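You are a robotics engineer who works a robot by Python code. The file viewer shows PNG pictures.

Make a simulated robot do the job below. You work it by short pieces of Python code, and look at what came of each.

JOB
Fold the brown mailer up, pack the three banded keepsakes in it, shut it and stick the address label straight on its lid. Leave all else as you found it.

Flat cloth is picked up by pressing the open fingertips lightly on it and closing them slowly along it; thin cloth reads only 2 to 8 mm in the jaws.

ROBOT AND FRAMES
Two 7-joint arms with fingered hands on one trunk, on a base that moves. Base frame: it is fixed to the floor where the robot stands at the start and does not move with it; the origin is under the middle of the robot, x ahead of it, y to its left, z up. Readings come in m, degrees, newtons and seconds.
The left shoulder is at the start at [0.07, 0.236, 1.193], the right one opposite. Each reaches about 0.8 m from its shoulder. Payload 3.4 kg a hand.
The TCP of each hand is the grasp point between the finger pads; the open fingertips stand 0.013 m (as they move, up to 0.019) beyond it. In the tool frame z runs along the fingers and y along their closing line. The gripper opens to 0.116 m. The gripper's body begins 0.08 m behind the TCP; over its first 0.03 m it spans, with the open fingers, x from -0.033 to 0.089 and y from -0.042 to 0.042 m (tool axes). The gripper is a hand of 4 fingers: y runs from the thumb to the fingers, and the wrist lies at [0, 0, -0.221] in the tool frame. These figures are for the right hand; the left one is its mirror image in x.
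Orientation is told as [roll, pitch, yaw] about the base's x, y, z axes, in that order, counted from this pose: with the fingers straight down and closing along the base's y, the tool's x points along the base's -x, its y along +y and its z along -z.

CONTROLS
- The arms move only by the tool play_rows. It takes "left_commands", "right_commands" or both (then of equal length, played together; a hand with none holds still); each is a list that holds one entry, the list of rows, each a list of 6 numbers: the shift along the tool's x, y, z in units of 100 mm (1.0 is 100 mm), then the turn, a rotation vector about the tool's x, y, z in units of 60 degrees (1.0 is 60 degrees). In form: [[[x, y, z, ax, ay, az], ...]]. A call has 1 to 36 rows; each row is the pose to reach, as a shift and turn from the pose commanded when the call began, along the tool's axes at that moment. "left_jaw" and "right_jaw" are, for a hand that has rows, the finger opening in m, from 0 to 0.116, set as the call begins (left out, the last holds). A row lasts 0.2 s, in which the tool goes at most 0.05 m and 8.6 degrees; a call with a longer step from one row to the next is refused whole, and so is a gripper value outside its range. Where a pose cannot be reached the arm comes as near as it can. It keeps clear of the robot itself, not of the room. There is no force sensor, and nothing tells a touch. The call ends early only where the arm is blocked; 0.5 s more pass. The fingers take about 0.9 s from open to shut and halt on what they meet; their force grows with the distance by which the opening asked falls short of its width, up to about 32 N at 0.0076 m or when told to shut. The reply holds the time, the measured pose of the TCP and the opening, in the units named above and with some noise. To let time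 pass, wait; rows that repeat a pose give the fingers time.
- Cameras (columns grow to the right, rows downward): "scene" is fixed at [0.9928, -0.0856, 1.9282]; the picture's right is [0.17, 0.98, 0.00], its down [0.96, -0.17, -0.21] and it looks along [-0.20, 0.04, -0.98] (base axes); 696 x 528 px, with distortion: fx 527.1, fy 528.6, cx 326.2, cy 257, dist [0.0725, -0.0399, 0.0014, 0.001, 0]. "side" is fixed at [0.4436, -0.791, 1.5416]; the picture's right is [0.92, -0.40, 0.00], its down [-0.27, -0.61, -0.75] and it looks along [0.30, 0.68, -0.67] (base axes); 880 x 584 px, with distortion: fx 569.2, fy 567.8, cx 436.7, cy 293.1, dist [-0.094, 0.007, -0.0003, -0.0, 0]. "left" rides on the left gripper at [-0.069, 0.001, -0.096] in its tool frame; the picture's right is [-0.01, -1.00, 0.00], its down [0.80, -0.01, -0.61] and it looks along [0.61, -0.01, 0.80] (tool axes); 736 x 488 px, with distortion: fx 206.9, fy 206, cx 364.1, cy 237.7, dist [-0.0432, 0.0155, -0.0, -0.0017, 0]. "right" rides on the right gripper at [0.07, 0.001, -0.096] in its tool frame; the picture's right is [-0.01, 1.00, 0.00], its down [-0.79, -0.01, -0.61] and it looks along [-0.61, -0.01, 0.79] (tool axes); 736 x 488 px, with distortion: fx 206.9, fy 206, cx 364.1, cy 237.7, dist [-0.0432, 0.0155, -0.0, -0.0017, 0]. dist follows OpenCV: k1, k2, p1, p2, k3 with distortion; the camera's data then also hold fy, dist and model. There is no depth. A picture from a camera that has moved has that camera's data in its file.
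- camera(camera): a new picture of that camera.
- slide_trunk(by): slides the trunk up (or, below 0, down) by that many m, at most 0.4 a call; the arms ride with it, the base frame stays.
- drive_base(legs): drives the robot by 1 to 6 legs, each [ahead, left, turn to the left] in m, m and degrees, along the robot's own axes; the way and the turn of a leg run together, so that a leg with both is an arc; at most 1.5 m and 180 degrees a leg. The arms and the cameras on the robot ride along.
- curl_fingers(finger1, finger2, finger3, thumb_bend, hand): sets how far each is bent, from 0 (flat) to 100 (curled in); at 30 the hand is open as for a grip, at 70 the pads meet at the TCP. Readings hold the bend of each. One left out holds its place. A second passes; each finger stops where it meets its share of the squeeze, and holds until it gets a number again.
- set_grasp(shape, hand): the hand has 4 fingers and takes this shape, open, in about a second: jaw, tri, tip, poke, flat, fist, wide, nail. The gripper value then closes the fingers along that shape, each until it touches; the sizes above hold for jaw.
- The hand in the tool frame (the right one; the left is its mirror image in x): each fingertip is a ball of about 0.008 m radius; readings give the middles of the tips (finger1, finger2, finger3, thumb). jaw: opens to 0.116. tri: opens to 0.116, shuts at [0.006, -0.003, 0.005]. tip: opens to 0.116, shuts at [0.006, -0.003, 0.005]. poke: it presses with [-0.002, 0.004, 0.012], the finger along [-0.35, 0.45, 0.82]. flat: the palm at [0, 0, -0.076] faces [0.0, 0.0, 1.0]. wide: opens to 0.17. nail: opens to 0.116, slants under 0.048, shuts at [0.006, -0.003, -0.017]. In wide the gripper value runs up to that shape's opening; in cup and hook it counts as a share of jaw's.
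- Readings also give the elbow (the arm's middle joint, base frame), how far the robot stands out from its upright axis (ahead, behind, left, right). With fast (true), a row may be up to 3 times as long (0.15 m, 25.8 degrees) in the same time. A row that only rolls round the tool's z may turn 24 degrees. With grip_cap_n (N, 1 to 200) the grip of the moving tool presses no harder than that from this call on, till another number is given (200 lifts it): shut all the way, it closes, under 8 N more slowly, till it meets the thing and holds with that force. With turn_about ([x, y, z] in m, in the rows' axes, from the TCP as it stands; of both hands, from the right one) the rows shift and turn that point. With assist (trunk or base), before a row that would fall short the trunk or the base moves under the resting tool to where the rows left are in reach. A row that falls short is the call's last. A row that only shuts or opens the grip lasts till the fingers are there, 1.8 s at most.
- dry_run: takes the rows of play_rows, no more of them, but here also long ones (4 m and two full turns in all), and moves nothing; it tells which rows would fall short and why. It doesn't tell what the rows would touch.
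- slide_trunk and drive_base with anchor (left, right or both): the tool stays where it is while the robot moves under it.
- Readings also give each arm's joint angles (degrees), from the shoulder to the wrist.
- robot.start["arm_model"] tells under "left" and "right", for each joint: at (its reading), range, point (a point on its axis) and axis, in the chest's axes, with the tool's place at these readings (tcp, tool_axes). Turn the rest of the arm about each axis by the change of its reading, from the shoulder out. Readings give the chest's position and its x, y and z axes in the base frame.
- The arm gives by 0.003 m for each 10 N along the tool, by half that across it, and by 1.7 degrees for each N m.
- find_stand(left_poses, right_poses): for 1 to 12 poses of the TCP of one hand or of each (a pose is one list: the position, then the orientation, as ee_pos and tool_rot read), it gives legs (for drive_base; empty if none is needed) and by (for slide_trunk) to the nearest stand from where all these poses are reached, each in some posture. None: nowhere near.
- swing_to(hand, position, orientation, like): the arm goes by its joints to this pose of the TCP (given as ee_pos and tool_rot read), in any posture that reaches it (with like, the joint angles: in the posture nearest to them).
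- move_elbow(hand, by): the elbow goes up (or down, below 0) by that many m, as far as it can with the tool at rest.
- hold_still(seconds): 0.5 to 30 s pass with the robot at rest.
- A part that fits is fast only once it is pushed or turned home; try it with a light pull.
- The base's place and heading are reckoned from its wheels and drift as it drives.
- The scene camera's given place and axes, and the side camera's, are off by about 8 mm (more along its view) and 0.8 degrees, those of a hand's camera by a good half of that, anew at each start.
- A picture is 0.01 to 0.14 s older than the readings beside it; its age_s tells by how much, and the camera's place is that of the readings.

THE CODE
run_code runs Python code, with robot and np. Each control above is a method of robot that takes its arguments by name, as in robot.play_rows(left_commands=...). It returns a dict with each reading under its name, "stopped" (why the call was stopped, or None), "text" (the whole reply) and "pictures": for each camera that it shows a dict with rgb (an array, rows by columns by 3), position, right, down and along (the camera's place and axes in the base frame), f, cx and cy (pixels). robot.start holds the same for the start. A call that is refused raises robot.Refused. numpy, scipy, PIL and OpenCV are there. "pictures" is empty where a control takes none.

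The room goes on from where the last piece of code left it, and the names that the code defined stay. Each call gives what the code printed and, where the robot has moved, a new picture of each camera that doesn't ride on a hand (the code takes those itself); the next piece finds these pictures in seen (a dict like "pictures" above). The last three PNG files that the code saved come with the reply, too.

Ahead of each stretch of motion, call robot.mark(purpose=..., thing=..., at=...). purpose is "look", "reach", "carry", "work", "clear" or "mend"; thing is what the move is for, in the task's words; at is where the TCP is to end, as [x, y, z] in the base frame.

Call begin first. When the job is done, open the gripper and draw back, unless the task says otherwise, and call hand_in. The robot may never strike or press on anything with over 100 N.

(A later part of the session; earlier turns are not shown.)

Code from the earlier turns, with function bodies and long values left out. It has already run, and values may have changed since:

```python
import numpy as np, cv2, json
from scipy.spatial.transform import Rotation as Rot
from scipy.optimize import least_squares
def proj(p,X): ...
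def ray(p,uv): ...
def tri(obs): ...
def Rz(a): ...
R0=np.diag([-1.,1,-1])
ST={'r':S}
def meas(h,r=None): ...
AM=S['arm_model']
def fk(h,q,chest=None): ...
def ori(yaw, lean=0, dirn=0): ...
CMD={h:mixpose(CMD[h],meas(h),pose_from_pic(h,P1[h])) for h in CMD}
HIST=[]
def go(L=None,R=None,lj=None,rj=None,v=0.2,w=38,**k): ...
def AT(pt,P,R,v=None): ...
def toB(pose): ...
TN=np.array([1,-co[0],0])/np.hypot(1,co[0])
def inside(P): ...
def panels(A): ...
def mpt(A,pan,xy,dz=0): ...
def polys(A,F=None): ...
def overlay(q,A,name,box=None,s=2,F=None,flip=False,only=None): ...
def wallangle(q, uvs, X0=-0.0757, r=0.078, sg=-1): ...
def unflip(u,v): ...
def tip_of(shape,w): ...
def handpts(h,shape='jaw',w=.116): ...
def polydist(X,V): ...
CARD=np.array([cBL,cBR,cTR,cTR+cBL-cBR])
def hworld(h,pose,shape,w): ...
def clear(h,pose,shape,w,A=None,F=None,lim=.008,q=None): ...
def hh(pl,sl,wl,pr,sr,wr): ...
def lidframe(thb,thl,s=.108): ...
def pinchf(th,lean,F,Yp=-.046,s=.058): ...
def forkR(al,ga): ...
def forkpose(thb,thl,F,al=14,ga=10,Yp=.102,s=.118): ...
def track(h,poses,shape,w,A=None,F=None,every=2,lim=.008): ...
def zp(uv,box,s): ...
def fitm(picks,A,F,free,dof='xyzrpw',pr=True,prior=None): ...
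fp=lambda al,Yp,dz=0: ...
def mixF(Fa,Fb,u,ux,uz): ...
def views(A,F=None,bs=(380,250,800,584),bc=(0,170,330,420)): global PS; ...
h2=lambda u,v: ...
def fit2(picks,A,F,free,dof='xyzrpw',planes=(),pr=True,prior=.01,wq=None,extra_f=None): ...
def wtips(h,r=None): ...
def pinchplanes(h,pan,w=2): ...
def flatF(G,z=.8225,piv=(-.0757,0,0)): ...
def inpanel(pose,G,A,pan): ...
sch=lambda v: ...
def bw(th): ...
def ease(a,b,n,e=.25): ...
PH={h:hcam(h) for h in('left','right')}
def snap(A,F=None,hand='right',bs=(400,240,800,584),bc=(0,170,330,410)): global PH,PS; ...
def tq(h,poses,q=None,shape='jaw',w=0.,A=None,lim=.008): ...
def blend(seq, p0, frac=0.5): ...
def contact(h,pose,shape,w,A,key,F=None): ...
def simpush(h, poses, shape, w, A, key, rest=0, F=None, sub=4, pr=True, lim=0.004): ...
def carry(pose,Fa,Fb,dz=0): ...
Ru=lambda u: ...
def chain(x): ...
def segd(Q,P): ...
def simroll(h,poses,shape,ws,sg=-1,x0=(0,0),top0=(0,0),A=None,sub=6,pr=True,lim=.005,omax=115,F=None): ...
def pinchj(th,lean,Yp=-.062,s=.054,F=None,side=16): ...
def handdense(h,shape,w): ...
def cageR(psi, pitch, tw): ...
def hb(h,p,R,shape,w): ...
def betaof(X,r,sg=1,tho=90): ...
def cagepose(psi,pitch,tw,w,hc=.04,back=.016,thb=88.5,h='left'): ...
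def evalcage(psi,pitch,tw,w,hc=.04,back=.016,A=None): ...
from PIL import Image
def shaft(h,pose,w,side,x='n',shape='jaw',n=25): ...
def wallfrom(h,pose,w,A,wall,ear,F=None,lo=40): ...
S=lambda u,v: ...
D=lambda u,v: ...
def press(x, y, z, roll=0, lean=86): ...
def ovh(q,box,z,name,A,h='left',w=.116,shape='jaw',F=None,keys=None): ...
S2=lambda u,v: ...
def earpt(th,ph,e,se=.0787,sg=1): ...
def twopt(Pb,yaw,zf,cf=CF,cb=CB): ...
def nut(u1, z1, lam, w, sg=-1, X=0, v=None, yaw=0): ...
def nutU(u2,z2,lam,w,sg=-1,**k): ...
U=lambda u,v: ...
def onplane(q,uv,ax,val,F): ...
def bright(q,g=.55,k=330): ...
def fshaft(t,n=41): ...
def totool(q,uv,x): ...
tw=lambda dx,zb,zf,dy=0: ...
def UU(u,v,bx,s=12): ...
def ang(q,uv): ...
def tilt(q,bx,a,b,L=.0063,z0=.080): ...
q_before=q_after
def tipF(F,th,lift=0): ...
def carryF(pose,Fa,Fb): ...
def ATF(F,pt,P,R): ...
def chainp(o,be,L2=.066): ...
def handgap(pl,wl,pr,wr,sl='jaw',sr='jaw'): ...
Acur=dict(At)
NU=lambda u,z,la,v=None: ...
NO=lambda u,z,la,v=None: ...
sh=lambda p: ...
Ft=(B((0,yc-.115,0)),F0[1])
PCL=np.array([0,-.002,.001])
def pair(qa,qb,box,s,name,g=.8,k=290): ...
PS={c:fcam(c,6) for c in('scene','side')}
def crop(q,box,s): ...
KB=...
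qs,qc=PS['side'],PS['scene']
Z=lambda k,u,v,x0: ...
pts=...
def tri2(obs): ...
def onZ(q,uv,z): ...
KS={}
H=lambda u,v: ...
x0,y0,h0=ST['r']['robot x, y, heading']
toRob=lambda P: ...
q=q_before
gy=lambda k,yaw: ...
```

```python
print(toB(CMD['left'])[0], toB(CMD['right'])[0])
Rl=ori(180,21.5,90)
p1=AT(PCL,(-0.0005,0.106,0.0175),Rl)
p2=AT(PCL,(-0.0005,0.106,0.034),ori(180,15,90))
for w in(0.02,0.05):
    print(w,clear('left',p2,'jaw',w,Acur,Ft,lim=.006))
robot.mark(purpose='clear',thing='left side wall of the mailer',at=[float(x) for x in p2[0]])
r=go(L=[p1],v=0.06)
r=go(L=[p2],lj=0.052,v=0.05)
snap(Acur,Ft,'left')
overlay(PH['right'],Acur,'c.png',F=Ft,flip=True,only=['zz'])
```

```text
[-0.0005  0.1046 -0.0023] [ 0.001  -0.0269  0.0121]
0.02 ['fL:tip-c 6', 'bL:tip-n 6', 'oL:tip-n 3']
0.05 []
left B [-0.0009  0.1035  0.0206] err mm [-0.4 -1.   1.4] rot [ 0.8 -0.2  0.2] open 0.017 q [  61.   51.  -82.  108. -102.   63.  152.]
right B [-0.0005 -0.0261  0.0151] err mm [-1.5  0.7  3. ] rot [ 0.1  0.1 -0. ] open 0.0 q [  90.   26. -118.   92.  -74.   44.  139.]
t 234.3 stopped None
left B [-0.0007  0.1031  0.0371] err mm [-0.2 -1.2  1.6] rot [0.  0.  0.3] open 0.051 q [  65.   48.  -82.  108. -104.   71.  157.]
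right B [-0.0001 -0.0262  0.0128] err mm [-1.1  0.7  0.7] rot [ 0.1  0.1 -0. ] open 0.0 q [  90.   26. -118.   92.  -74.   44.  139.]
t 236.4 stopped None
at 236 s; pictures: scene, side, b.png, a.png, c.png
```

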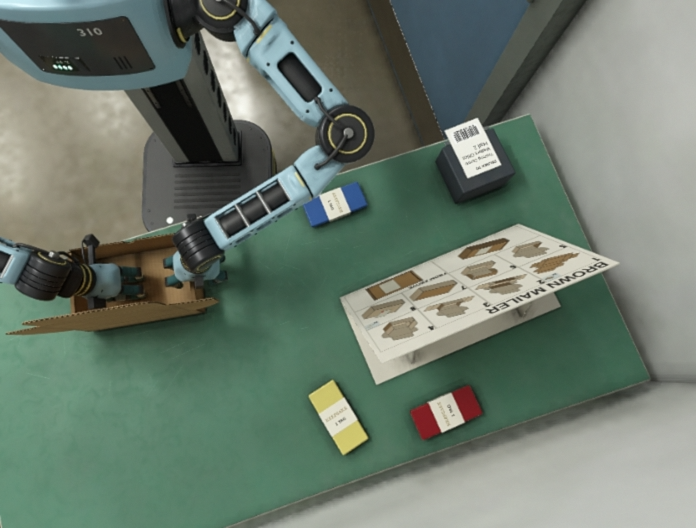

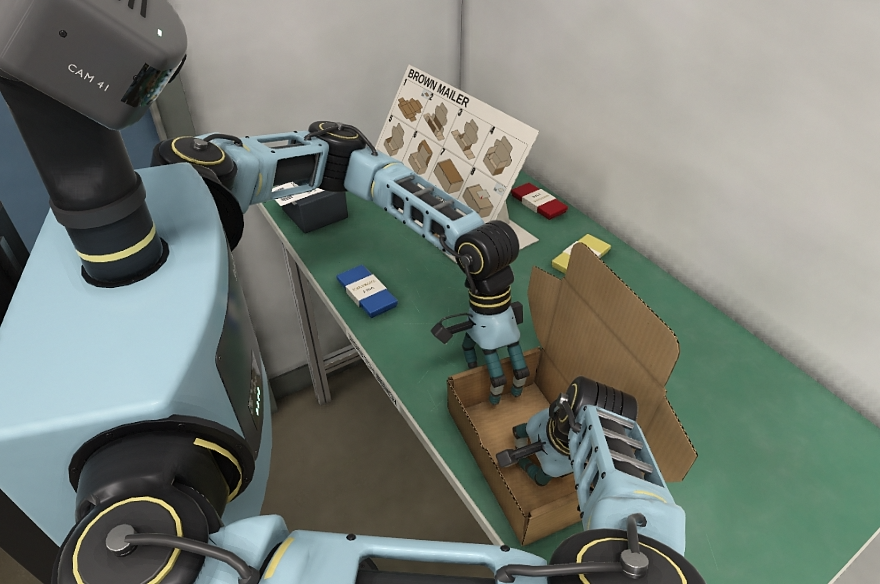

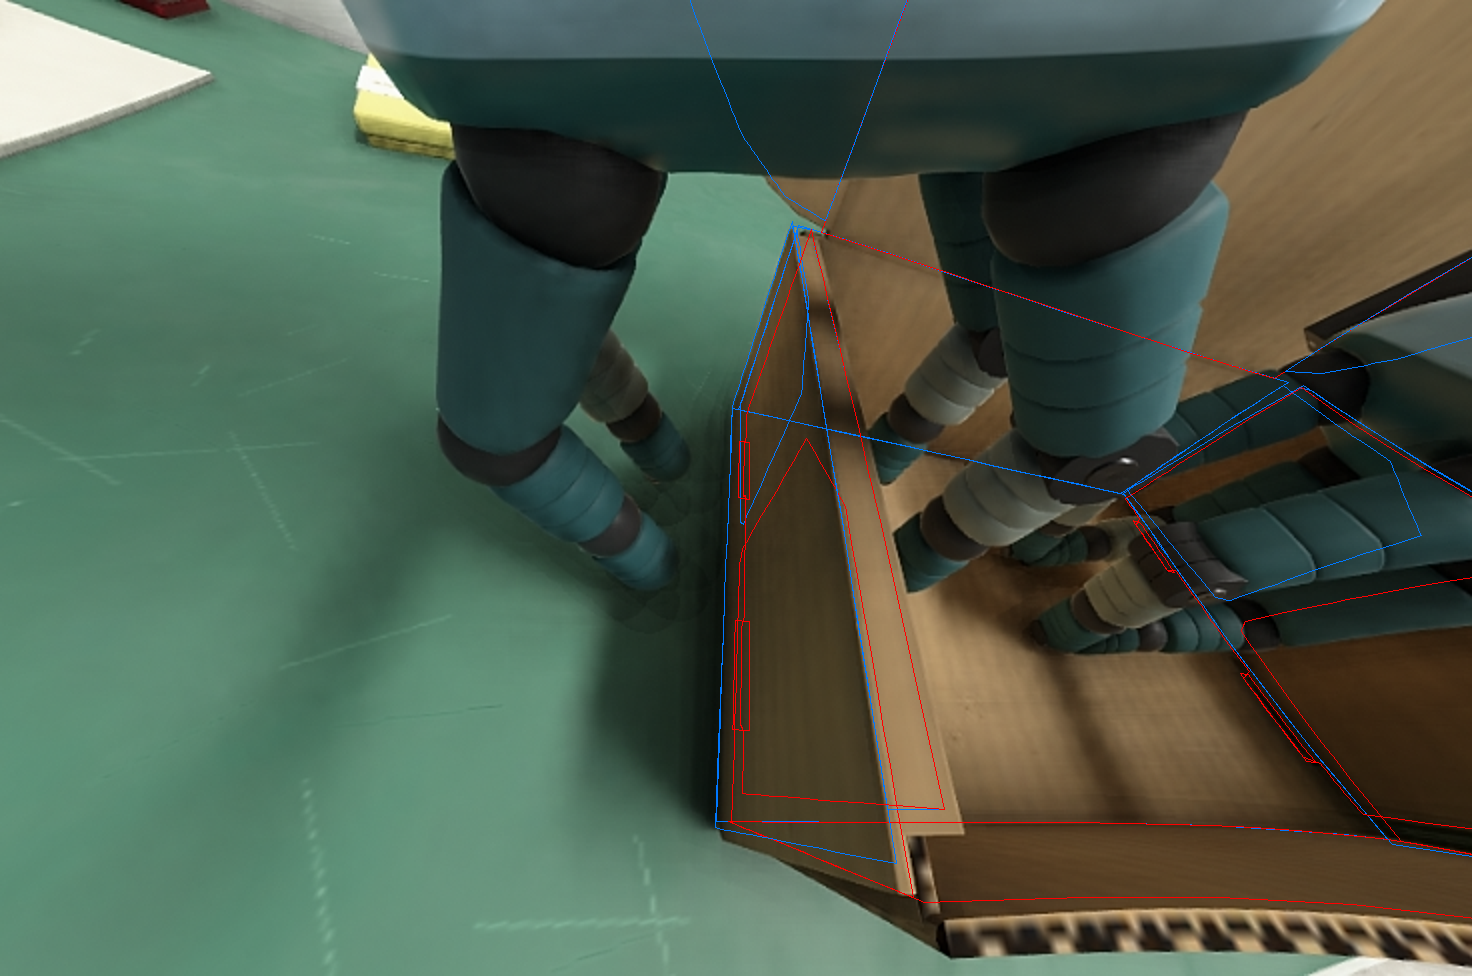

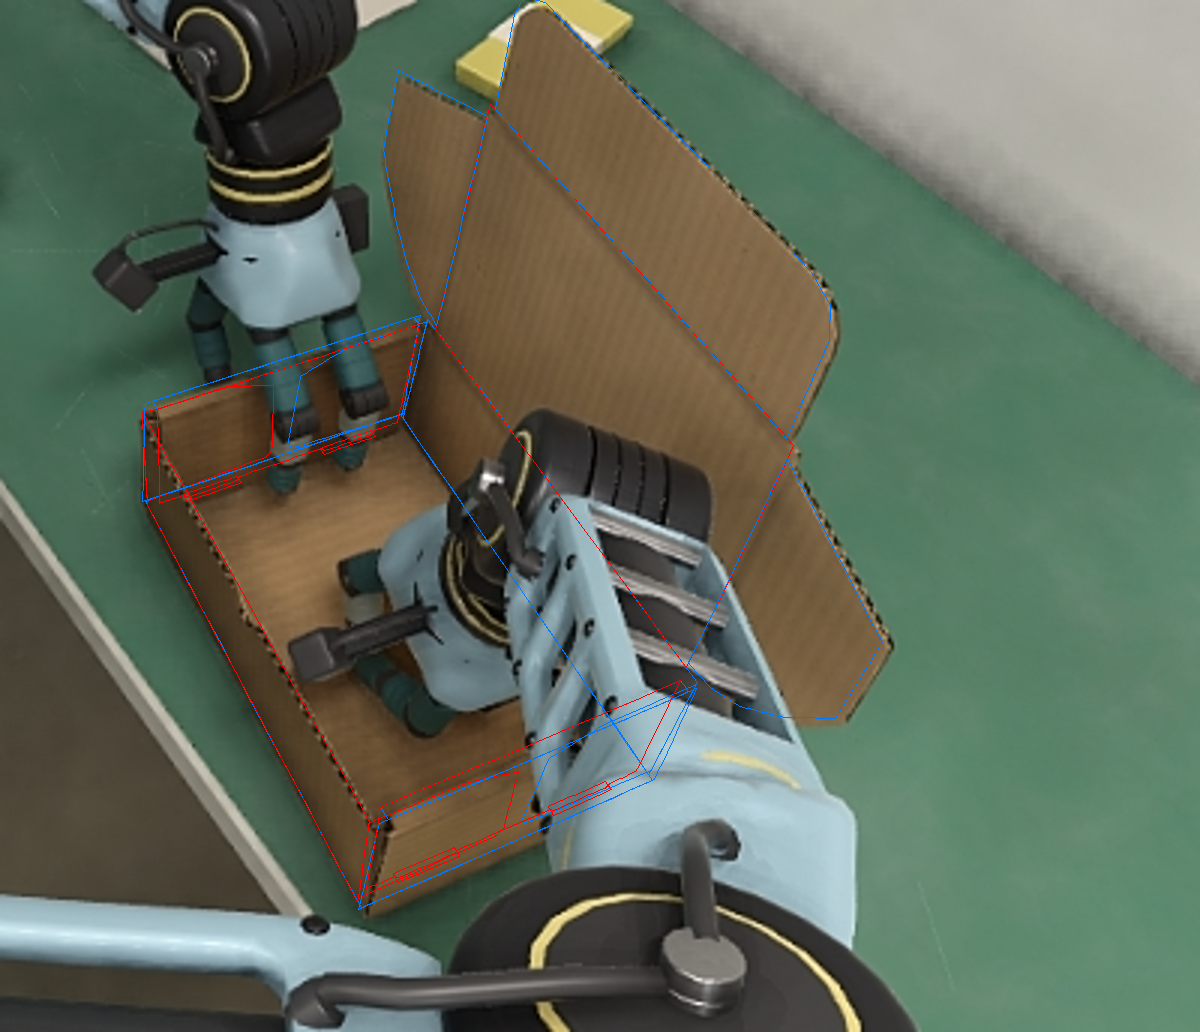

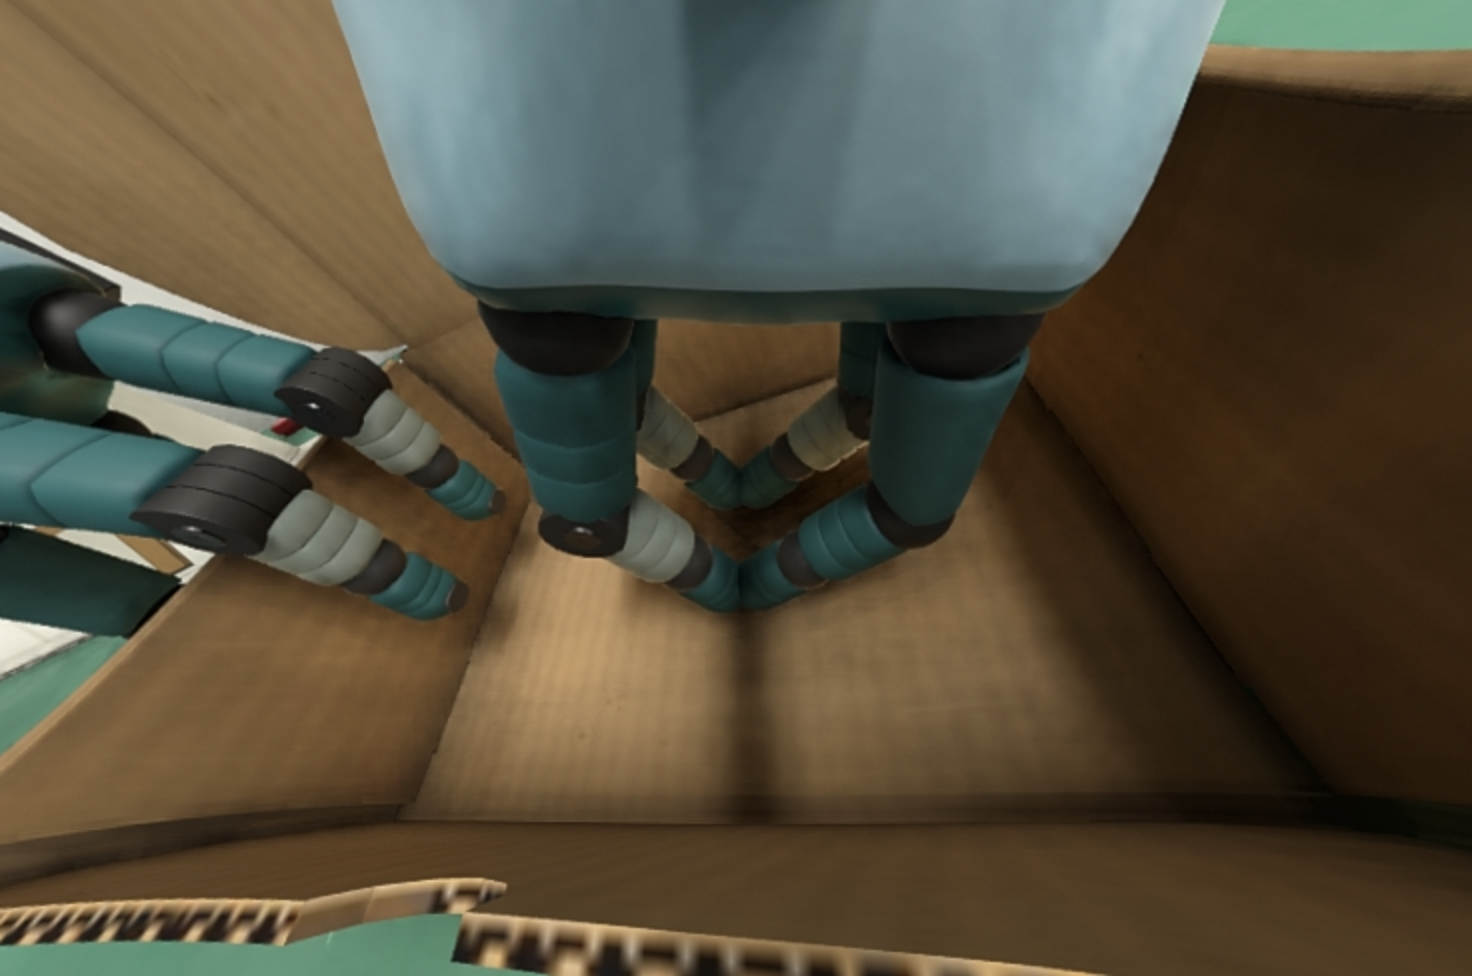

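```python
def swivel(h,q,chest=None):
    P,R,J=fk(h,q,chest); S,E,W=J[1],J[3],J[5]; u=(W-S)/np.linalg.norm(W-S); e=E-S-u*((E-S)@u); dn=np.array([0,0,-1.]); dn=dn-u*(dn@u); dn/=np.linalg.norm(dn); out=np.cross(u,dn)*(1 if h=='left' else -1)
    return np.degrees(np.arctan2(e@out,e@dn)),np.linalg.norm(W-S)
I3=(np.zeros(3),np.eye(3))
for h in('left','right'):
    print(h,np.round(fk(h,ST['r'][h+'_joint angles'],I3)[2],3).tolist())
    last=None
    for r,c in HIST:
        q=r[h+'_joint angles']; W=fk(h,q,I3)[2][5]
        if last is None or np.linalg.norm(W-last)>.07:
            last=W; s,d=swivel(h,q,I3); print('  t%.0f W'%r['t'],W.round(2),'sw %.0f d %.2f'%(s,d),np.round(q).astype(int))
print(robot.start['text'][:1500])
```

```text
left [[0.066, 0.169, 0.0], [0.066, 0.236, 0.0], [0.116, 0.297, -0.023], [0.254, 0.419, -0.083], [0.325, 0.349, -0.101], [0.426, 0.17, -0.119], [0.428, 0.156, -0.172]]
  t8 W [ 0.46  0.15 -0.13] sw 81 d 0.43 [ 66  39 -84  96 -98  67  55]
  t17 W [ 0.54  0.17 -0.11] sw 85 d 0.49 [  75   32  -87   75 -101   82   54]
  t23 W [ 0.51  0.07 -0.15] sw 84 d 0.50 [  71   19  -90   72 -106   78   55]
  t26 W [ 0.43  0.29 -0.13] sw 93 d 0.39 [  70   66  -90  108 -104   76   55]
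  t32 W [ 0.42  0.22 -0.16] sw 90 d 0.39 [  67   55  -91  107 -109   75   56]
  t34 W [ 0.51  0.11 -0.15] sw 85 d 0.49 [  70   26  -90   78 -106   78   55]
  t60 W [ 0.5   0.34 -0.07] sw 77 d 0.45 [ 59  59 -61  90 -55  68  93]
  t65 W [ 0.56  0.27 -0.28] sw 65 d 0.58 [ 54  16 -62  26 -38  92  85]
  t73 W [ 0.5   0.31 -0.23] sw 61 d 0.49 [ 35  40 -45  74 -47  69  -6]
  t101 W [ 0.42  0.03 -0.13] sw 72 d 0.43 [  63   21  -83   95 -116   89   77]
  t128 W [ 0.42  0.39 -0.19] sw 89 d 0.42 [ 33  70 -55  97 -54  50  99]
  t137 W [ 0.44  0.34 -0.24] sw 83 d 0.46 [ 37  57 -62  87 -19  58 163]
  t201 W [ 0.4   0.5  -0.13] sw 99 d 0.44 [ 35  84 -54  92 -40  68  82]
  t207 W [ 0.39  0.44 -0.2 ] sw 98 d 0.43 [ 32  77 -59  96 -49  55  86]
  t216 W [ 0.42  0.21 -0.02] sw 73 d 0.36 [ 61  54 -61 116 -94  83 154]
  t219 W [ 0.39  0.46 -0.2 ] sw 98 d 0.45 [ 26  77 -53  91 -29  63  73]
  t226 W [ 0.43  0.13 -0.09] sw 82 d 0.39 [  71   40  -85  106 -104   80  163]
  t231 W [ 0.42  0.19 -0.15] sw 82 d 0.39 [  61   51  -82  108 -103   62  152]
right [[0.066, -0.169, 0.0], [0.066, -0.236, 0.0], [0.14, -0.271, 0.001], [0.324, -0.331, -0.01], [0.385, -0.264, -0.055], [0.46, -0.097, -0.151], [0.458, -0.077, -0.202]]
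  t8 W [ 0.23 -0.04 -0.1 ] sw 83 d 0.27 [  77   27 -102  136 -123   90  110]
  t11 W [ 0.27 -0.   -0.16] sw 83 d 0.34 [  71   19 -106  119 -126   82  106]
  t26 W [ 0.52 -0.15 -0.11] sw 90 d 0.47 [ 78  33 -93  83 -99  79  39]
  t32 W [ 0.42 -0.23 -0.16] sw 94 d 0.39 [  73   56  -98  107 -107   71   54]
  t34 W [ 0.23 -0.04 -0.13] sw 76 d 0.28 [  68   28 -102  134 -139   95  108]
  t40 W [ 0.41 -0.04 -0.11] sw 82 d 0.41 [  73   26  -91  103 -107   85   76]
  t52 W [ 0.48 -0.03 -0.12] sw 83 d 0.48 [  74   18  -90   80 -104   83   54]
  t54 W [ 0.41 -0.05 -0.11] sw 84 d 0.40 [  74   28  -92  104 -106   85   67]
  t56 W [ 0.33 -0.06 -0.12] sw 84 d 0.34 [  73   34  -98  121 -131   80   82]
  t60 W [ 0.28 -0.09  0.05] sw 83 d 0.26 [ 85  40 -75 138 -82 101  97]
  t70 W [ 0.33 -0.06 -0.11] sw 82 d 0.34 [  72   34  -95  120 -122   85   88]
  t75 W [ 0.23 -0.07 -0.15] sw 81 d 0.28 [  69   33 -108  134 -156   91  105]
  t85 W [ 0.4  -0.28 -0.17] sw 93 d 0.38 [ 60  66 -88 110 -64  47  73]
  t93 W [ 0.54 -0.38 -0.2 ] sw 91 d 0.54 [ 64  44 -83  56 -38  64  84]
  t104 W [ 0.46 -0.28 -0.2 ] sw 92 d 0.45 [ 62  54 -88  90 -46  44 101]
  t108 W [ 0.36 -0.5  -0.35] sw 116 d 0.53 [ 34  62 -81  60 -10  78  43]
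  t112 W [ 0.46 -0.35 -0.28] sw 92 d 0.49 [ 47  53 -78  76 -20  69  63]
  t116 W [ 0.29 -0.15 -0.11] sw 79 d 0.26 [  62   55  -88  138 -125   69   76]
  t146 W [ 0.37 -0.53 -0.25] sw 116 d 0.49 [ 51  78 -91  78 -11  78  50]
  t149 W [ 0.47 -0.38 -0.27] sw 104 d 0.50 [ 59  54 -94  71 -11  72  58]
  t167 W [ 0.47 -0.46 -0.21] sw 106 d 0.51 [ 68  62 -97  68 -25  76  64]
  t170 W [ 0.45 -0.22 -0.1 ] sw 105 d 0.40 [  96   51 -115  105  -66   49  124]
  t172 W [ 0.44 -0.13 -0.09] sw 115 d 0.40 [ 104   33 -124  104  -80   56  148]
  t187 W [ 0.43 -0.05 -0.13] sw 125 d 0.43 [ 104   13 -130   96  -85   71  162]
  t188 W [ 0.44 -0.13 -0.12] sw 117 d 0.41 [ 102   32 -127  102  -84   56  150]
  t212 W [ 0.45 -0.01 -0.13] sw 111 d 0.46 [  93   12 -116   86  -75   48  149]
  t226 W [ 0.46 -0.1  -0.15] sw 109 d 0.44 [  90   26 -118   92  -74   44  139]
t: 0.0
left_ee_pos: [0.4848, 0.1531, 1.1109]
left_tool_rot: [0.0, 0.1, 0.0]
left_opening: 0.1161
left_shape: jaw
left_bend: [30.0, 30.0, 30.0, 30.0]
left_fingertips: [[-0.0188, 0.0659, 0.0048], [0.0184, 0.0663, 0.0055], [0.0194, -0.0662, 0.0046], [-0.019, -0.0656, 0.0052]]
left_joint angles: [89.6, 34.6, -64.5, 92.1, -89.4, 115.2, -32.4]
left_elbow: [0.311, 0.3684, 1.2033]
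right_ee_pos: [0.4653, -0.1853, 1.0753]
right_tool_rot: [0.0, 0.1, 0.0]
right_opening: 0.1159
right_shape: jaw
right_bend: [30.0, 30.0, 30.0, 30.0]
right_fingertips: [[0.0196, 0.0655, 0.0047], [-0.019, 0.0663, 0.0055], [-0.0194, -0.0657, 0.0046], [0.0187, -0.0663, 0.0051]]
right_joint angles: [79.8, 42.1, -58.8, 102.2, -92.8, 115.2, 147.4]
right_elbow: [0.2905, -0.4023, 1.1719]
trunk travel left (down, up): [-0.7, 0.24]
robot x, y, heading: [0.0002, 0.0018, -0.1]
stands out: [0.58, 0.263, 0.445, 0.477]
chest position: [0.0034, -0.0008, 1.1944]
chest axes: [[1.0, 0.0, -0.0031], [0.0, 1.0, 0.0001], [0.0031, -0.0001, 1.0]]
at 236 s; pictures: none, as the robot has not moved
```

```python
L1,L2=0.2745,0.307
def elbow_of(h,S,W,sw):
    d=np.linalg.norm(W-S); u=(W-S)/d
    if d>L1+L2-.012 or d<.235: return None
    a=(L1*L1-L2*L2+d*d)/(2*d); hh=np.sqrt(L1*L1-a*a); dn=np.array([0,0,-1.]); dn=dn-u*(dn@u); dn/=np.linalg.norm(dn); out=np.cross(u,dn)*(1 if h=='left' else -1)
    return S+a*u+hh*(np.cos(np.radians(sw))*dn+np.sin(np.radians(sw))*out)
for h in('left','right'):
    J=fk(h,ST['r'][h+'_joint angles'])[2]; sw,d=swivel(h,ST['r'][h+'_joint angles']); print(np.linalg.norm(J[3]-J[1]),np.linalg.norm(J[5]-J[3]),elbow_of(h,J[1],J[5],sw).round(3),J[3].round(3),ST['r'][h+'_elbow'], (J[5]-meas(h)[0])@meas(h)[1])
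PP=polys(Acur,Ft); LID=[PP[k] for k in('lid','tuck','dL','dR')]
def shoulder(h,st):
    x,y,hd,dz=st; return np.array([x,y,1.1947+dz])+Rz(hd)@[.069,.236 if h=='left' else -.236,0]
def armclear(h,st,p,R,sw):
    S=shoulder(h,st); W=p-.221*R[:,2]; E=elbow_of(h,S,W,sw)
    if E is None: return None
    X=np.r_[S+(E-S)*np.linspace(0,1,8)[:,None],E+(W-E)*np.linspace(0,1,12)[1:,None]]; r=np.r_[[.06]*8,[.05]*10,.062]
    return (polydist(X,CARD)-r).min(),min((polydist(X,V)-r).min() for V in LID),np.linalg.norm(W-S)
def bodyclear(st):
    x,y,hd,dz=st; Q=Rz(hd); o=np.array([x,y,0])
    mast=np.array([[-.055,s*.11,0] for s in(1,-1)])@Q.T+o
    ch=np.array([[.17,yy,zz+dz] for yy in np.linspace(-.19,.19,7) for zz in(1.02,1.08,1.14)])@Q.T+o
    return -inside(mast).max(),polydist(ch,CARD).min(),min(polydist(ch,V).min() for V in LID)
pr_=KS['red'][0]-[0,0,.003]; py_=KS['yellow'][0]-[0,0,.003]
res=[]
for x in np.arange(.46,.66,.02):
  for y in np.arange(-.4,.12,.03):
    for hd in range(-20,50,5):
      for dz in(0,.05,.1,.15,.2):
        st=(x,y,hd,dz)
        if np.linalg.norm(shoulder('left',st)-pr_-[0,0,.221])>.56 or np.linalg.norm(shoulder('right',st)-py_-[0,0,.221])>.56: continue
        b=bodyclear(st)
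        if min(b)<.025: continue
        a=armclear('left',st,pr_,R0,90); c=armclear('right',st,py_,R0,100)
        if a is None or c is None: continue
        res.append((min(a[0],a[1],c[0],c[1]),st,b,a,c))
res.sort(key=lambda t:-t[0]); print(len(res))
for t in res[:12]: print(round(t[0],3),np.round(t[1],2),np.round(t[2],3),np.round(t[3],3),np.round(t[4],3))
```

```text
0.2749842853797389 0.30482306335317133 [0.619 0.007 1.11 ] [0.62  0.005 1.11 ] [0.6212, 0.002, 1.111] [-0.0039 -0.0004 -0.2215]
0.275010151479983 0.3048083441100861 [ 0.577 -0.748  1.183] [ 0.578 -0.747  1.182] [0.58, -0.7493, 1.1837] [ 0.004   0.0014 -0.2217]
306
0.022 [ 0.58  0.02 -5.    0.15] [0.026 0.204 0.199] [0.022 0.416 0.546] [0.062 0.094 0.559]
0.019 [  0.56   0.08 -10.     0.1 ] [0.027 0.176 0.218] [0.019 0.416 0.536] [0.062 0.098 0.56 ]
0.015 [ 0.58  0.02 -5.    0.1 ] [0.026 0.179 0.168] [0.015 0.416 0.521] [0.062 0.061 0.535]
0.015 [ 0.6  -0.07  0.    0.15] [0.029 0.214 0.122] [0.015 0.416 0.534] [0.062 0.082 0.554]
0.014 [ 0.58 -0.01  0.    0.15] [0.04  0.22  0.178] [0.014 0.416 0.558] [0.062 0.085 0.549]
0.014 [ 0.6  -0.01  5.    0.15] [0.031 0.215 0.175] [0.014 0.416 0.56 ] [0.062 0.094 0.515]
0.012 [ 0.6  -0.04  5.    0.15] [0.035 0.221 0.149] [0.012 0.416 0.555] [0.062 0.091 0.525]
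0.012 [ 0.58 -0.04  0.    0.15] [0.044 0.226 0.155] [0.012 0.416 0.554] [0.062 0.083 0.558]
0.012 [ 0.58 -0.01 -5.    0.1 ] [0.03  0.185 0.156] [0.012 0.416 0.515] [0.062 0.058 0.543]
0.011 [ 0.6  -0.07  5.    0.15] [0.039 0.226 0.125] [0.011 0.416 0.552] [0.062 0.087 0.536]
0.01 [ 0.56  0.08 -5.    0.1 ] [0.038 0.185 0.214] [0.01  0.416 0.555] [0.062 0.08  0.54 ]
0.01 [ 0.62 -0.13  5.    0.15] [0.027 0.22  0.075] [0.01  0.416 0.533] [0.062 0.086 0.548]
at 236 s; pictures: none, as the robot has not moved
```

```python
pb_=Ft[0]+[0,0,.03]
res=[]
for x in np.arange(.40,.66,.02):
  for y in np.arange(-.3,.3,.03):
    for hd in range(-10,80,5):
      for dz in(0,.05,.1,.15):
        st=(x,y,hd,dz)
        if np.linalg.norm(shoulder('right',st)-pr_-[0,0,.221])>.55: continue
        b=bodyclear(st)
        if min(b)<.025: continue
        a=armclear('right',st,pr_,R0,95)
        if a is None: continue
        c=armclear('right',st,py_,R0,95); d=armclear('right',st,pb_,R0,95)
        if c is None or d is None: continue
        Wb=Rz(-hd)@(pb_+[0,0,.221]-shoulder('right',st))
        res.append((min(a[0],a[1],c[0],c[1]),st,b,a,c,d,np.degrees(np.arctan2(Wb[1],Wb[0]))))
res.sort(key=lambda t:-t[0]); print(len(res))
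for hd in range(-10,80,5):
    for t in [t for t in res if t[1][2]==hd][:2]: print(round(t[0],3),np.round(t[1],2),np.round(t[2],3),np.round(t[3],3),np.round(t[4],3),np.round(t[5],3),round(t[6]))
```

```text
1927
-0.019 [0.56 0.24 0.   0.05] [0.026 0.153 0.335] [-0.019  0.206  0.537] [0.057 0.111 0.504] [0.332 0.025 0.489] -74
-0.02 [0.56 0.21 0.   0.05] [0.03  0.151 0.308] [-0.02   0.202  0.544] [0.061 0.09  0.499] [0.338 0.025 0.462] -73
-0.003 [0.58 0.15 5.   0.1 ] [0.029 0.178 0.269] [-0.003  0.211  0.547] [0.062 0.068 0.482] [0.338 0.025 0.429] -82
-0.006 [0.56 0.21 5.   0.1 ] [0.04  0.191 0.329] [-0.006  0.223  0.544] [0.06  0.107 0.504] [0.344 0.025 0.484] -81
0.011 [ 0.58  0.18 10.    0.15] [0.026 0.213 0.328] [0.011 0.24  0.542] [0.062 0.107 0.495] [0.345 0.025 0.485] -91
0.006 [ 0.56  0.21 10.    0.15] [0.042 0.225 0.359] [0.006 0.25  0.55 ] [0.058 0.132 0.514] [0.356 0.025 0.512] -89
0.01 [ 0.56  0.18 15.    0.15] [0.036 0.226 0.346] [0.01  0.241 0.54 ] [0.062 0.112 0.497] [0.345 0.025 0.493] -96
0.01 [ 0.56  0.15 15.    0.15] [0.04  0.231 0.32 ] [0.01  0.239 0.55 ] [0.062 0.099 0.494] [0.35  0.025 0.469] -95
0.015 [ 0.56  0.15 20.    0.15] [0.029 0.218 0.334] [0.015 0.237 0.532] [0.062 0.098 0.481] [0.334 0.025 0.476] -103
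0.015 [ 0.56  0.12 20.    0.15] [0.033 0.224 0.308] [0.015 0.235 0.542] [0.062 0.089 0.479] [0.339 0.025 0.452] -102
0.02 [ 0.56  0.09 25.    0.15] [0.027 0.217 0.298] [0.02  0.233 0.536] [0.062 0.085 0.466] [0.331 0.025 0.438] -110
0.018 [ 0.56  0.06 25.    0.15] [0.031 0.223 0.273] [0.018 0.225 0.55 ] [0.062 0.085 0.467] [0.339 0.025 0.415] -109
0.019 [ 0.54  0.12 30.    0.15] [0.032 0.218 0.344] [0.019 0.236 0.523] [0.062 0.094 0.471] [0.326 0.025 0.474] -115
0.019 [ 0.54  0.09 30.    0.15] [0.036 0.224 0.318] [0.019 0.235 0.534] [0.062 0.087 0.47 ] [0.331 0.025 0.45 ] -114
0.023 [ 0.54  0.09 35.    0.15] [0.026 0.215 0.335] [0.023 0.237 0.517] [0.062 0.089 0.459] [0.318 0.025 0.462] -122
0.023 [ 0.54  0.06 35.    0.15] [0.03  0.22  0.309] [0.023 0.232 0.529] [0.062 0.085 0.459] [0.324 0.025 0.438] -121
0.025 [ 0.54 -0.   40.    0.15] [0.027 0.224 0.277] [0.025 0.218 0.539] [0.062 0.091 0.451] [0.327 0.025 0.405] -128
0.021 [ 0.52  0.09 40.    0.15] [0.035 0.224 0.357] [0.021 0.237 0.517] [0.062 0.094 0.466] [0.32  0.025 0.476] -126
0.024 [ 0.52  0.06 45.    0.15] [0.028 0.224 0.35 ] [0.024 0.238 0.512] [0.062 0.089 0.457] [0.314 0.025 0.466] -132
0.024 [ 0.52  0.03 45.    0.15] [0.032 0.229 0.324] [0.024 0.233 0.524] [0.062 0.086 0.456] [0.32  0.025 0.442] -132
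0.027 [ 0.52 -0.   50.    0.15] [0.026 0.231 0.317] [0.027 0.229 0.522] [0.062 0.087 0.448] [0.316 0.025 0.433] -139
0.025 [ 0.52 -0.03 50.    0.15] [0.03  0.236 0.292] [0.025 0.22  0.535] [0.062 0.09  0.45 ] [0.324 0.025 0.41 ] -138
0.023 [ 0.5  -0.   55.    0.15] [0.035 0.245 0.341] [0.023 0.236 0.522] [0.062 0.086 0.458] [0.32  0.025 0.45 ] -142
0.023 [ 0.5   0.03 55.    0.15] [0.031 0.239 0.367] [0.023 0.238 0.511] [0.062 0.092 0.459] [0.315 0.025 0.474] -142
0.025 [ 0.5  -0.   60.    0.15] [0.025 0.244 0.361] [0.025 0.239 0.51 ] [0.062 0.089 0.454] [0.312 0.025 0.466] -148
0.025 [ 0.5  -0.03 60.    0.15] [0.03  0.249 0.335] [0.025 0.232 0.522] [0.062 0.086 0.453] [0.318 0.025 0.442] -148
0.025 [ 0.5  -0.09 65.    0.15] [0.028 0.261 0.305] [0.025 0.221 0.536] [0.062 0.089 0.452] [0.325 0.025 0.412] -153
0.021 [ 0.48 -0.03 65.    0.15] [0.04  0.267 0.361] [0.021 0.236 0.525] [0.062 0.089 0.466] [0.325 0.025 0.459] -150
0.021 [ 0.48 -0.03 70.    0.15] [0.031 0.27  0.381] [0.021 0.237 0.516] [0.062 0.094 0.465] [0.32  0.025 0.477] -156
0.021 [ 0.48 -0.06 70.    0.15] [0.035 0.275 0.356] [0.021 0.236 0.527] [0.062 0.087 0.464] [0.325 0.025 0.452] -156
0.021 [ 0.48 -0.06 75.    0.15] [0.027 0.279 0.376] [0.021 0.237 0.518] [0.062 0.091 0.464] [0.321 0.025 0.47 ] -161
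0.021 [ 0.48 -0.09 75.    0.15] [0.031 0.285 0.351] [0.021 0.235 0.53 ] [0.062 0.086 0.463] [0.326 0.025 0.445] -161
at 236 s; pictures: none, as the robot has not moved
```

```python
for w in(.052,.059,.07,.08,.09,.116):
    P,N=handpts('left','jaw',w); m=np.array([n.startswith(('prox','mid','tip')) for n in N]); i=np.argmax(P[m][:,1]+P[m][:,3]); print(w,(P[m][i]).round(4),'outer',round(P[m][i,1]+P[m][i,3],4))
q=PH['left']
# knuckle outline in the left hand picture (opening 0.051)
print('outer knuckle',totool(q,unflip(437,430),-0.019).round(4),'inner',totool(q,unflip(1185,380),-0.019).round(4))
pair_=Image.new('RGB',(1500,1000)); a=crop(PS['scene'],(320,200,696,470),2); b=crop(PS['side'],(350,0,640,290),2); 
crop(PS['scene'],(290,190,696,480),4).save('a.png'); crop(PS['side'],(330,0,650,300),4).save('b.png')
print(proj(PS['scene'],CARD).round(1),proj(PS['side'],CARD).round(1))
```

```text
0.052 [ 0.019   0.0526 -0.0409  0.012 ] outer 0.0646
0.059 [ 0.019   0.0539 -0.0417  0.012 ] outer 0.0659
0.07 [ 0.019   0.0555 -0.0429  0.012 ] outer 0.0675
0.08 [ 0.019   0.0566 -0.0437  0.012 ] outer 0.0686
0.09 [ 0.019   0.0573 -0.0443  0.012 ] outer 0.0693
0.116 [0.019 0.066 0.005 0.008] outer 0.074
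outer knuckle [-0.019  -0.0625 -0.0425] inner [-0.019   0.0584 -0.0537]
[[518.8 223.3]
 [340.9 296.3]
 [382.1 362.2]
 [620.3 262.7]] [[359.4 184.6]
 [466.2 273.6]
 [537.6 130.6]
 [408.2  63.9]]
at 236 s; pictures: a.png, b.png
```

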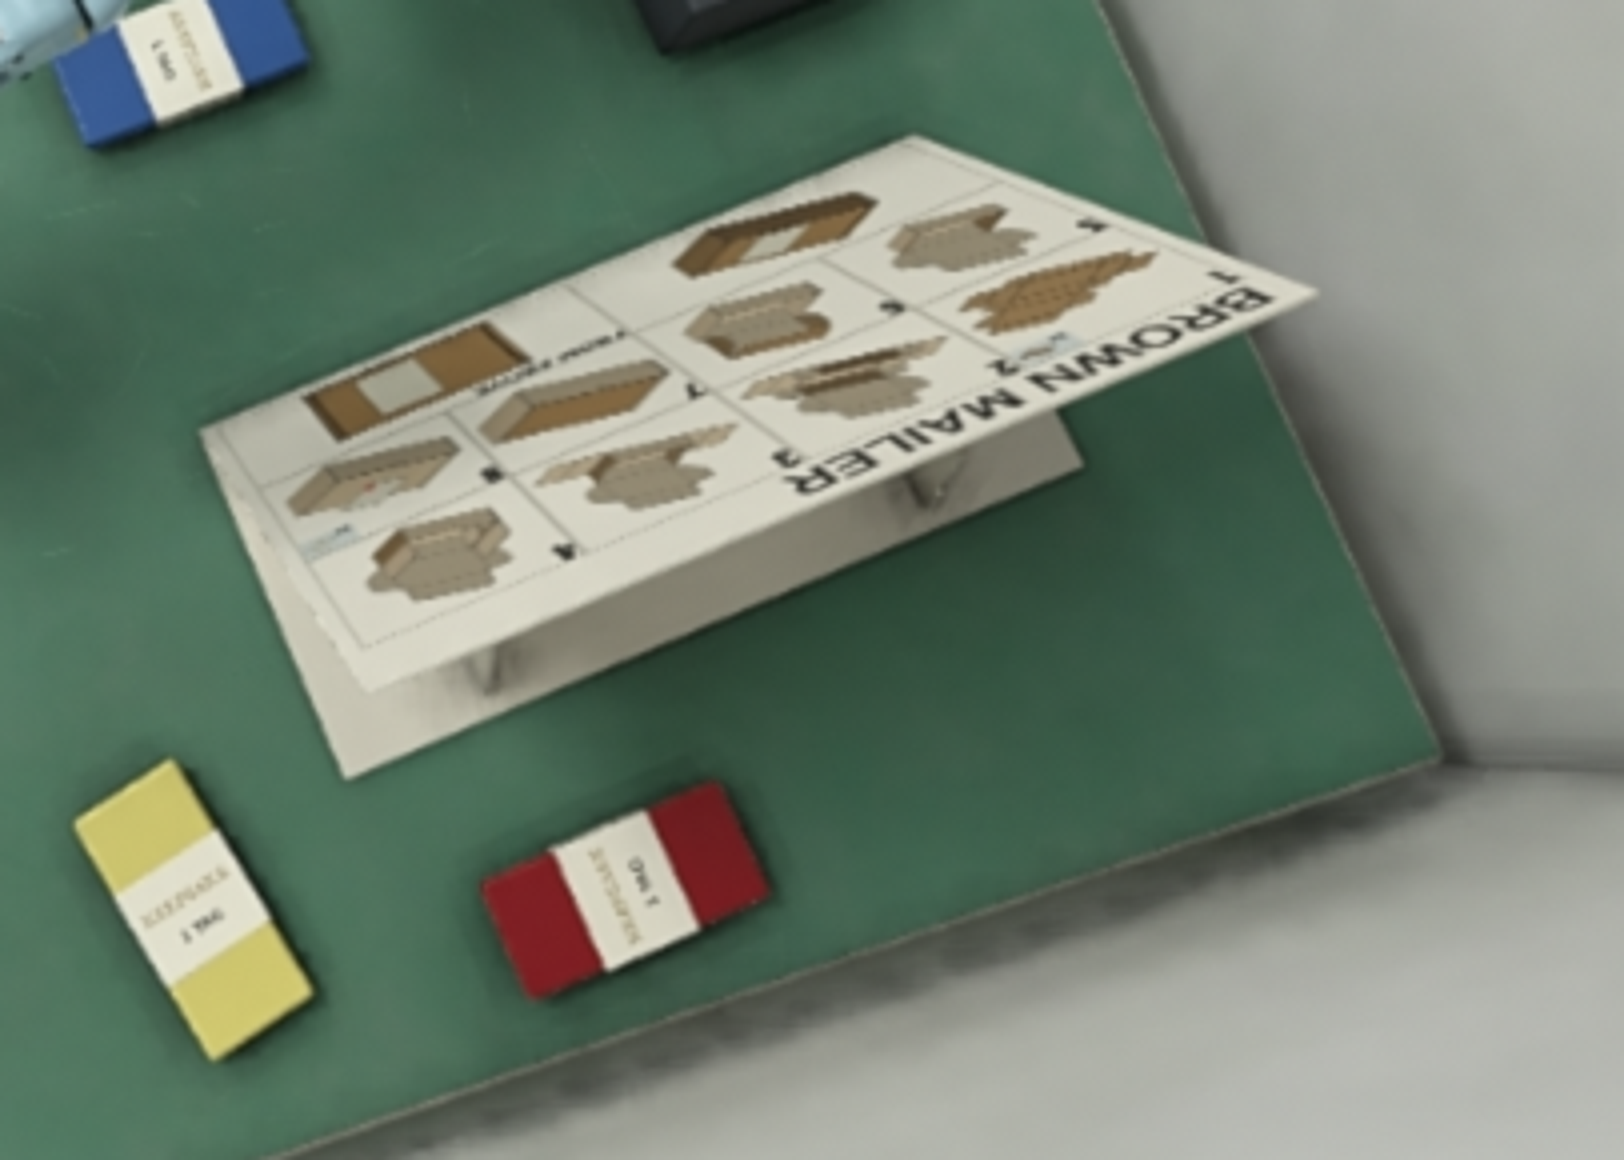

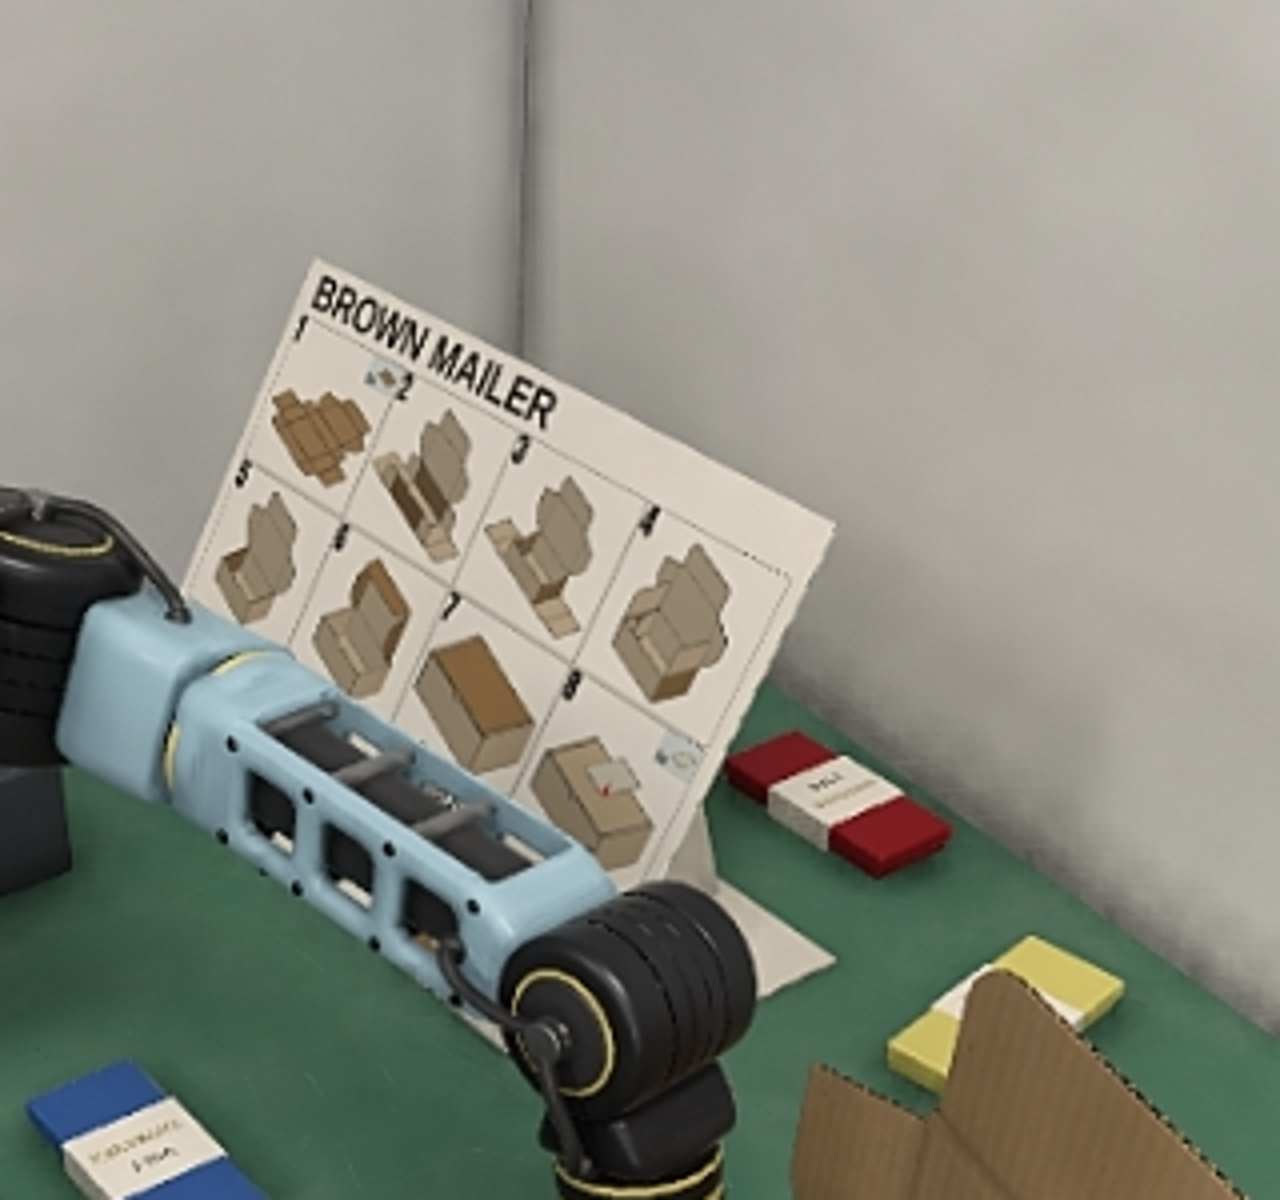

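```python
a=ray(PS['scene'],(690,382))[0]; b=ray(PS['side'],(461.0,40))[0]
t=np.linalg.solve(np.c_[a[:2],-b[:2]],PS['side']['position'][:2]-PS['scene']['position'][:2]); COR=PS['scene']['position'][:2]+a[:2]*t[0]; print('corner',COR.round(3))
TM=np.array([-TN[1],TN[0],0.]); print(TN,'back wall at TN.p',COR@TN[:2],'left wall at TM.p',COR@TM[:2],'table back',np.array([1.126,.548])@TN[:2],'table left',np.array([1.126,.548])@TM[:2])
for k,(p,yw) in KS.items(): print(k,'to back wall',round(COR@TN[:2]-p@TN,3))
Sa=lambda u,v:(290+(u+.5)/4-.5,190+(v+.5)/4-.5); Sb=lambda u,v:(330+(u+.5)/4-.5,(v+.5)/4-.5)
red=[((482,882),(875,858)),((531,998),(951,825)),((771,896),(797,731)),((718,781),(727,760))]
for s,d in red: print('red',tri([(PS['scene'],Sa(*s)),(PS['side'],Sb(*d))]))
for s,d in [((213,1062),(1125,985)),((314,994),(1033,936)),((172,758),(889,1042))]: print('yellow',tri([(PS['scene'],Sa(*s)),(PS['side'],Sb(*d))]))
```

```text
corner [1.138 0.598]
[0.9908 0.1357 0.    ] back wall at TN.p 1.208652502165061 left wall at TM.p 0.43772173719535257 table back 1.1899444363254004 table left 0.39014386892302305
blue to back wall 0.566
yellow to back wall 0.144
red to back wall 0.086
red (array([1.0995, 0.0575, 0.8371]), [0.48, 0.42])
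red (array([1.1568, 0.0689, 0.8374]), [0.19, 0.15])
red (array([1.1315, 0.1963, 0.8347]), [0.11, 0.1])
red (array([1.0744, 0.1832, 0.8359]), [0.61, 0.52])
yellow (array([ 1.159 , -0.0904,  0.8337]), [0.03, 0.03])
yellow (array([ 1.1377, -0.0361,  0.8353]), [0.43, 0.4])
yellow (array([ 1.0153, -0.0846,  0.8375]), [0.48, 0.49])
at 236 s; pictures: none, as the robot has not moved
```

```python
WB,WL=COR@TN[:2],COR@TM[:2]
def chest_of(st): return np.array([st[0],st[1],1.1947+st[3]])+Rz(st[2])@[.003,0,0],Rz(st[2])
def ikE(h,p,R,sw,chest,q0=None):
    rg=np.array(AM[h]['range']); q0=np.clip(np.array(q0 if q0 is not None else [80,40,-90,80,-90,60,60],float),rg[:,0]+.5,rg[:,1]-.5)
    def f(q):
        P,RT,_=fk(h,q,chest); return np.r_[(P-p)*100,Rot.from_matrix(RT@R.T).as_rotvec()*20,((swivel(h,q,chest)[0]-sw+180)%360-180)*.02]
    o=least_squares(f,q0,bounds=(rg[:,0],rg[:,1])); return o.x,np.linalg.norm(o.fun[:3])*10,np.degrees(np.linalg.norm(o.fun[3:6])/20),swivel(h,o.x,chest)[0]
res=[]
for x in np.arange(.54,.66,.01):
  for y in np.arange(-.25,.10,.02):
    for hd in range(-12,14,4):
      for dz in(.08,.11,.14,.17,.2):
        st=(x,y,hd,dz)
        if np.linalg.norm(shoulder('left',st)-pr_-[0,0,.221])>.55 or np.linalg.norm(shoulder('right',st)-py_+[.015,.006,0]-[0,0,.221])>.548: continue
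        b=bodyclear(st)
        if min(b)<.028: continue
        a=armclear('left',st,pr_,R0,150); c=armclear('right',st,py_-[.015,.006,0],R0,109)
        if a is None or c is None: continue
        res.append((min(a[0],a[1],c[0],c[1]),st,b,a,c))
res.sort(key=lambda t:-t[0]); print(len(res))
for t in res[:10]: print(round(t[0],3),np.round(t[1],2),np.round(t[2],3),np.round(t[3],3),np.round(t[4],3))
st=res[0][1]
for sw in(90,110,130,150,170):
    q,e,a,s=ikE('left',pr_,ori(102.7),sw,chest_of(st)); print(sw,q.round(0),round(e,1),round(a,1),round(s),np.round(armclear('left',st,pr_,R0,s),3),fk('left',q,chest_of(st))[2][3].round(3))
print(ikE('right',py_,ori(21.6),109,chest_of(st)))
```

```text
314
0.055 [ 0.59 -0.07 -4.    0.11] [0.03  0.194 0.119] [0.055 0.416 0.507] [0.056 0.066 0.542]
0.054 [ 0.57  0.01 -8.    0.08] [0.031 0.174 0.164] [0.054 0.416 0.507] [0.056 0.059 0.534]
0.054 [ 0.57  0.01 -8.    0.11] [0.031 0.189 0.181] [0.054 0.416 0.521] [0.056 0.075 0.547]
0.054 [ 0.57  0.03 -8.    0.08] [0.028 0.17  0.172] [0.054 0.416 0.512] [0.056 0.063 0.529]
0.054 [ 0.57 -0.01 -8.    0.08] [0.034 0.178 0.157] [0.054 0.416 0.503] [0.056 0.056 0.54 ]
0.054 [ 0.57  0.03 -8.    0.11] [0.028 0.185 0.188] [0.054 0.416 0.526] [0.056 0.079 0.543]
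0.053 [ 0.57 -0.03 -8.    0.08] [0.036 0.181 0.154] [0.054 0.416 0.5  ] [0.056 0.053 0.546]
0.052 [ 0.6  -0.07  0.    0.11] [0.029 0.194 0.109] [0.052 0.416 0.513] [0.056 0.076 0.52 ]
0.052 [ 0.58  0.01 -4.    0.08] [0.029 0.173 0.15 ] [0.052 0.416 0.514] [0.056 0.063 0.51 ]
0.052 [ 0.58 -0.01 -4.    0.08] [0.032 0.177 0.142] [0.052 0.416 0.51 ] [0.056 0.06  0.516]
90 [  60.   36.  -90.   69. -107.   66.   54.] 0.0 0.0 90 [0.009 0.416 0.507] [0.892 0.285 1.188]
110 [  75.   34. -115.   69.  -91.   55.   56.] 0.0 0.0 110 [0.033 0.416 0.507] [0.915 0.275 1.23 ]
130 [  86.   27. -136.   69.  -73.   44.   54.] 0.0 0.0 130 [0.048 0.416 0.507] [0.933 0.249 1.267]
150 [  90.   22. -147.   69.  -61.   39.   50.] 0.0 0.0 141 [0.052 0.416 0.507] [0.941 0.229 1.283]
170 [  90.   22. -147.   69.  -61.   39.   50.] 0.1 0.0 141 [0.052 0.416 0.507] [0.941 0.229 1.283]
(array([  72.2284,   -7.3013, -120.0758,   44.1795,  -82.5969,   58.3376,  118.4775]), np.float64(3.14018491736755e-13), np.float64(2.234256129412341e-14), np.float64(108.99999999999999))
at 236 s; pictures: none, as the robot has not moved
```

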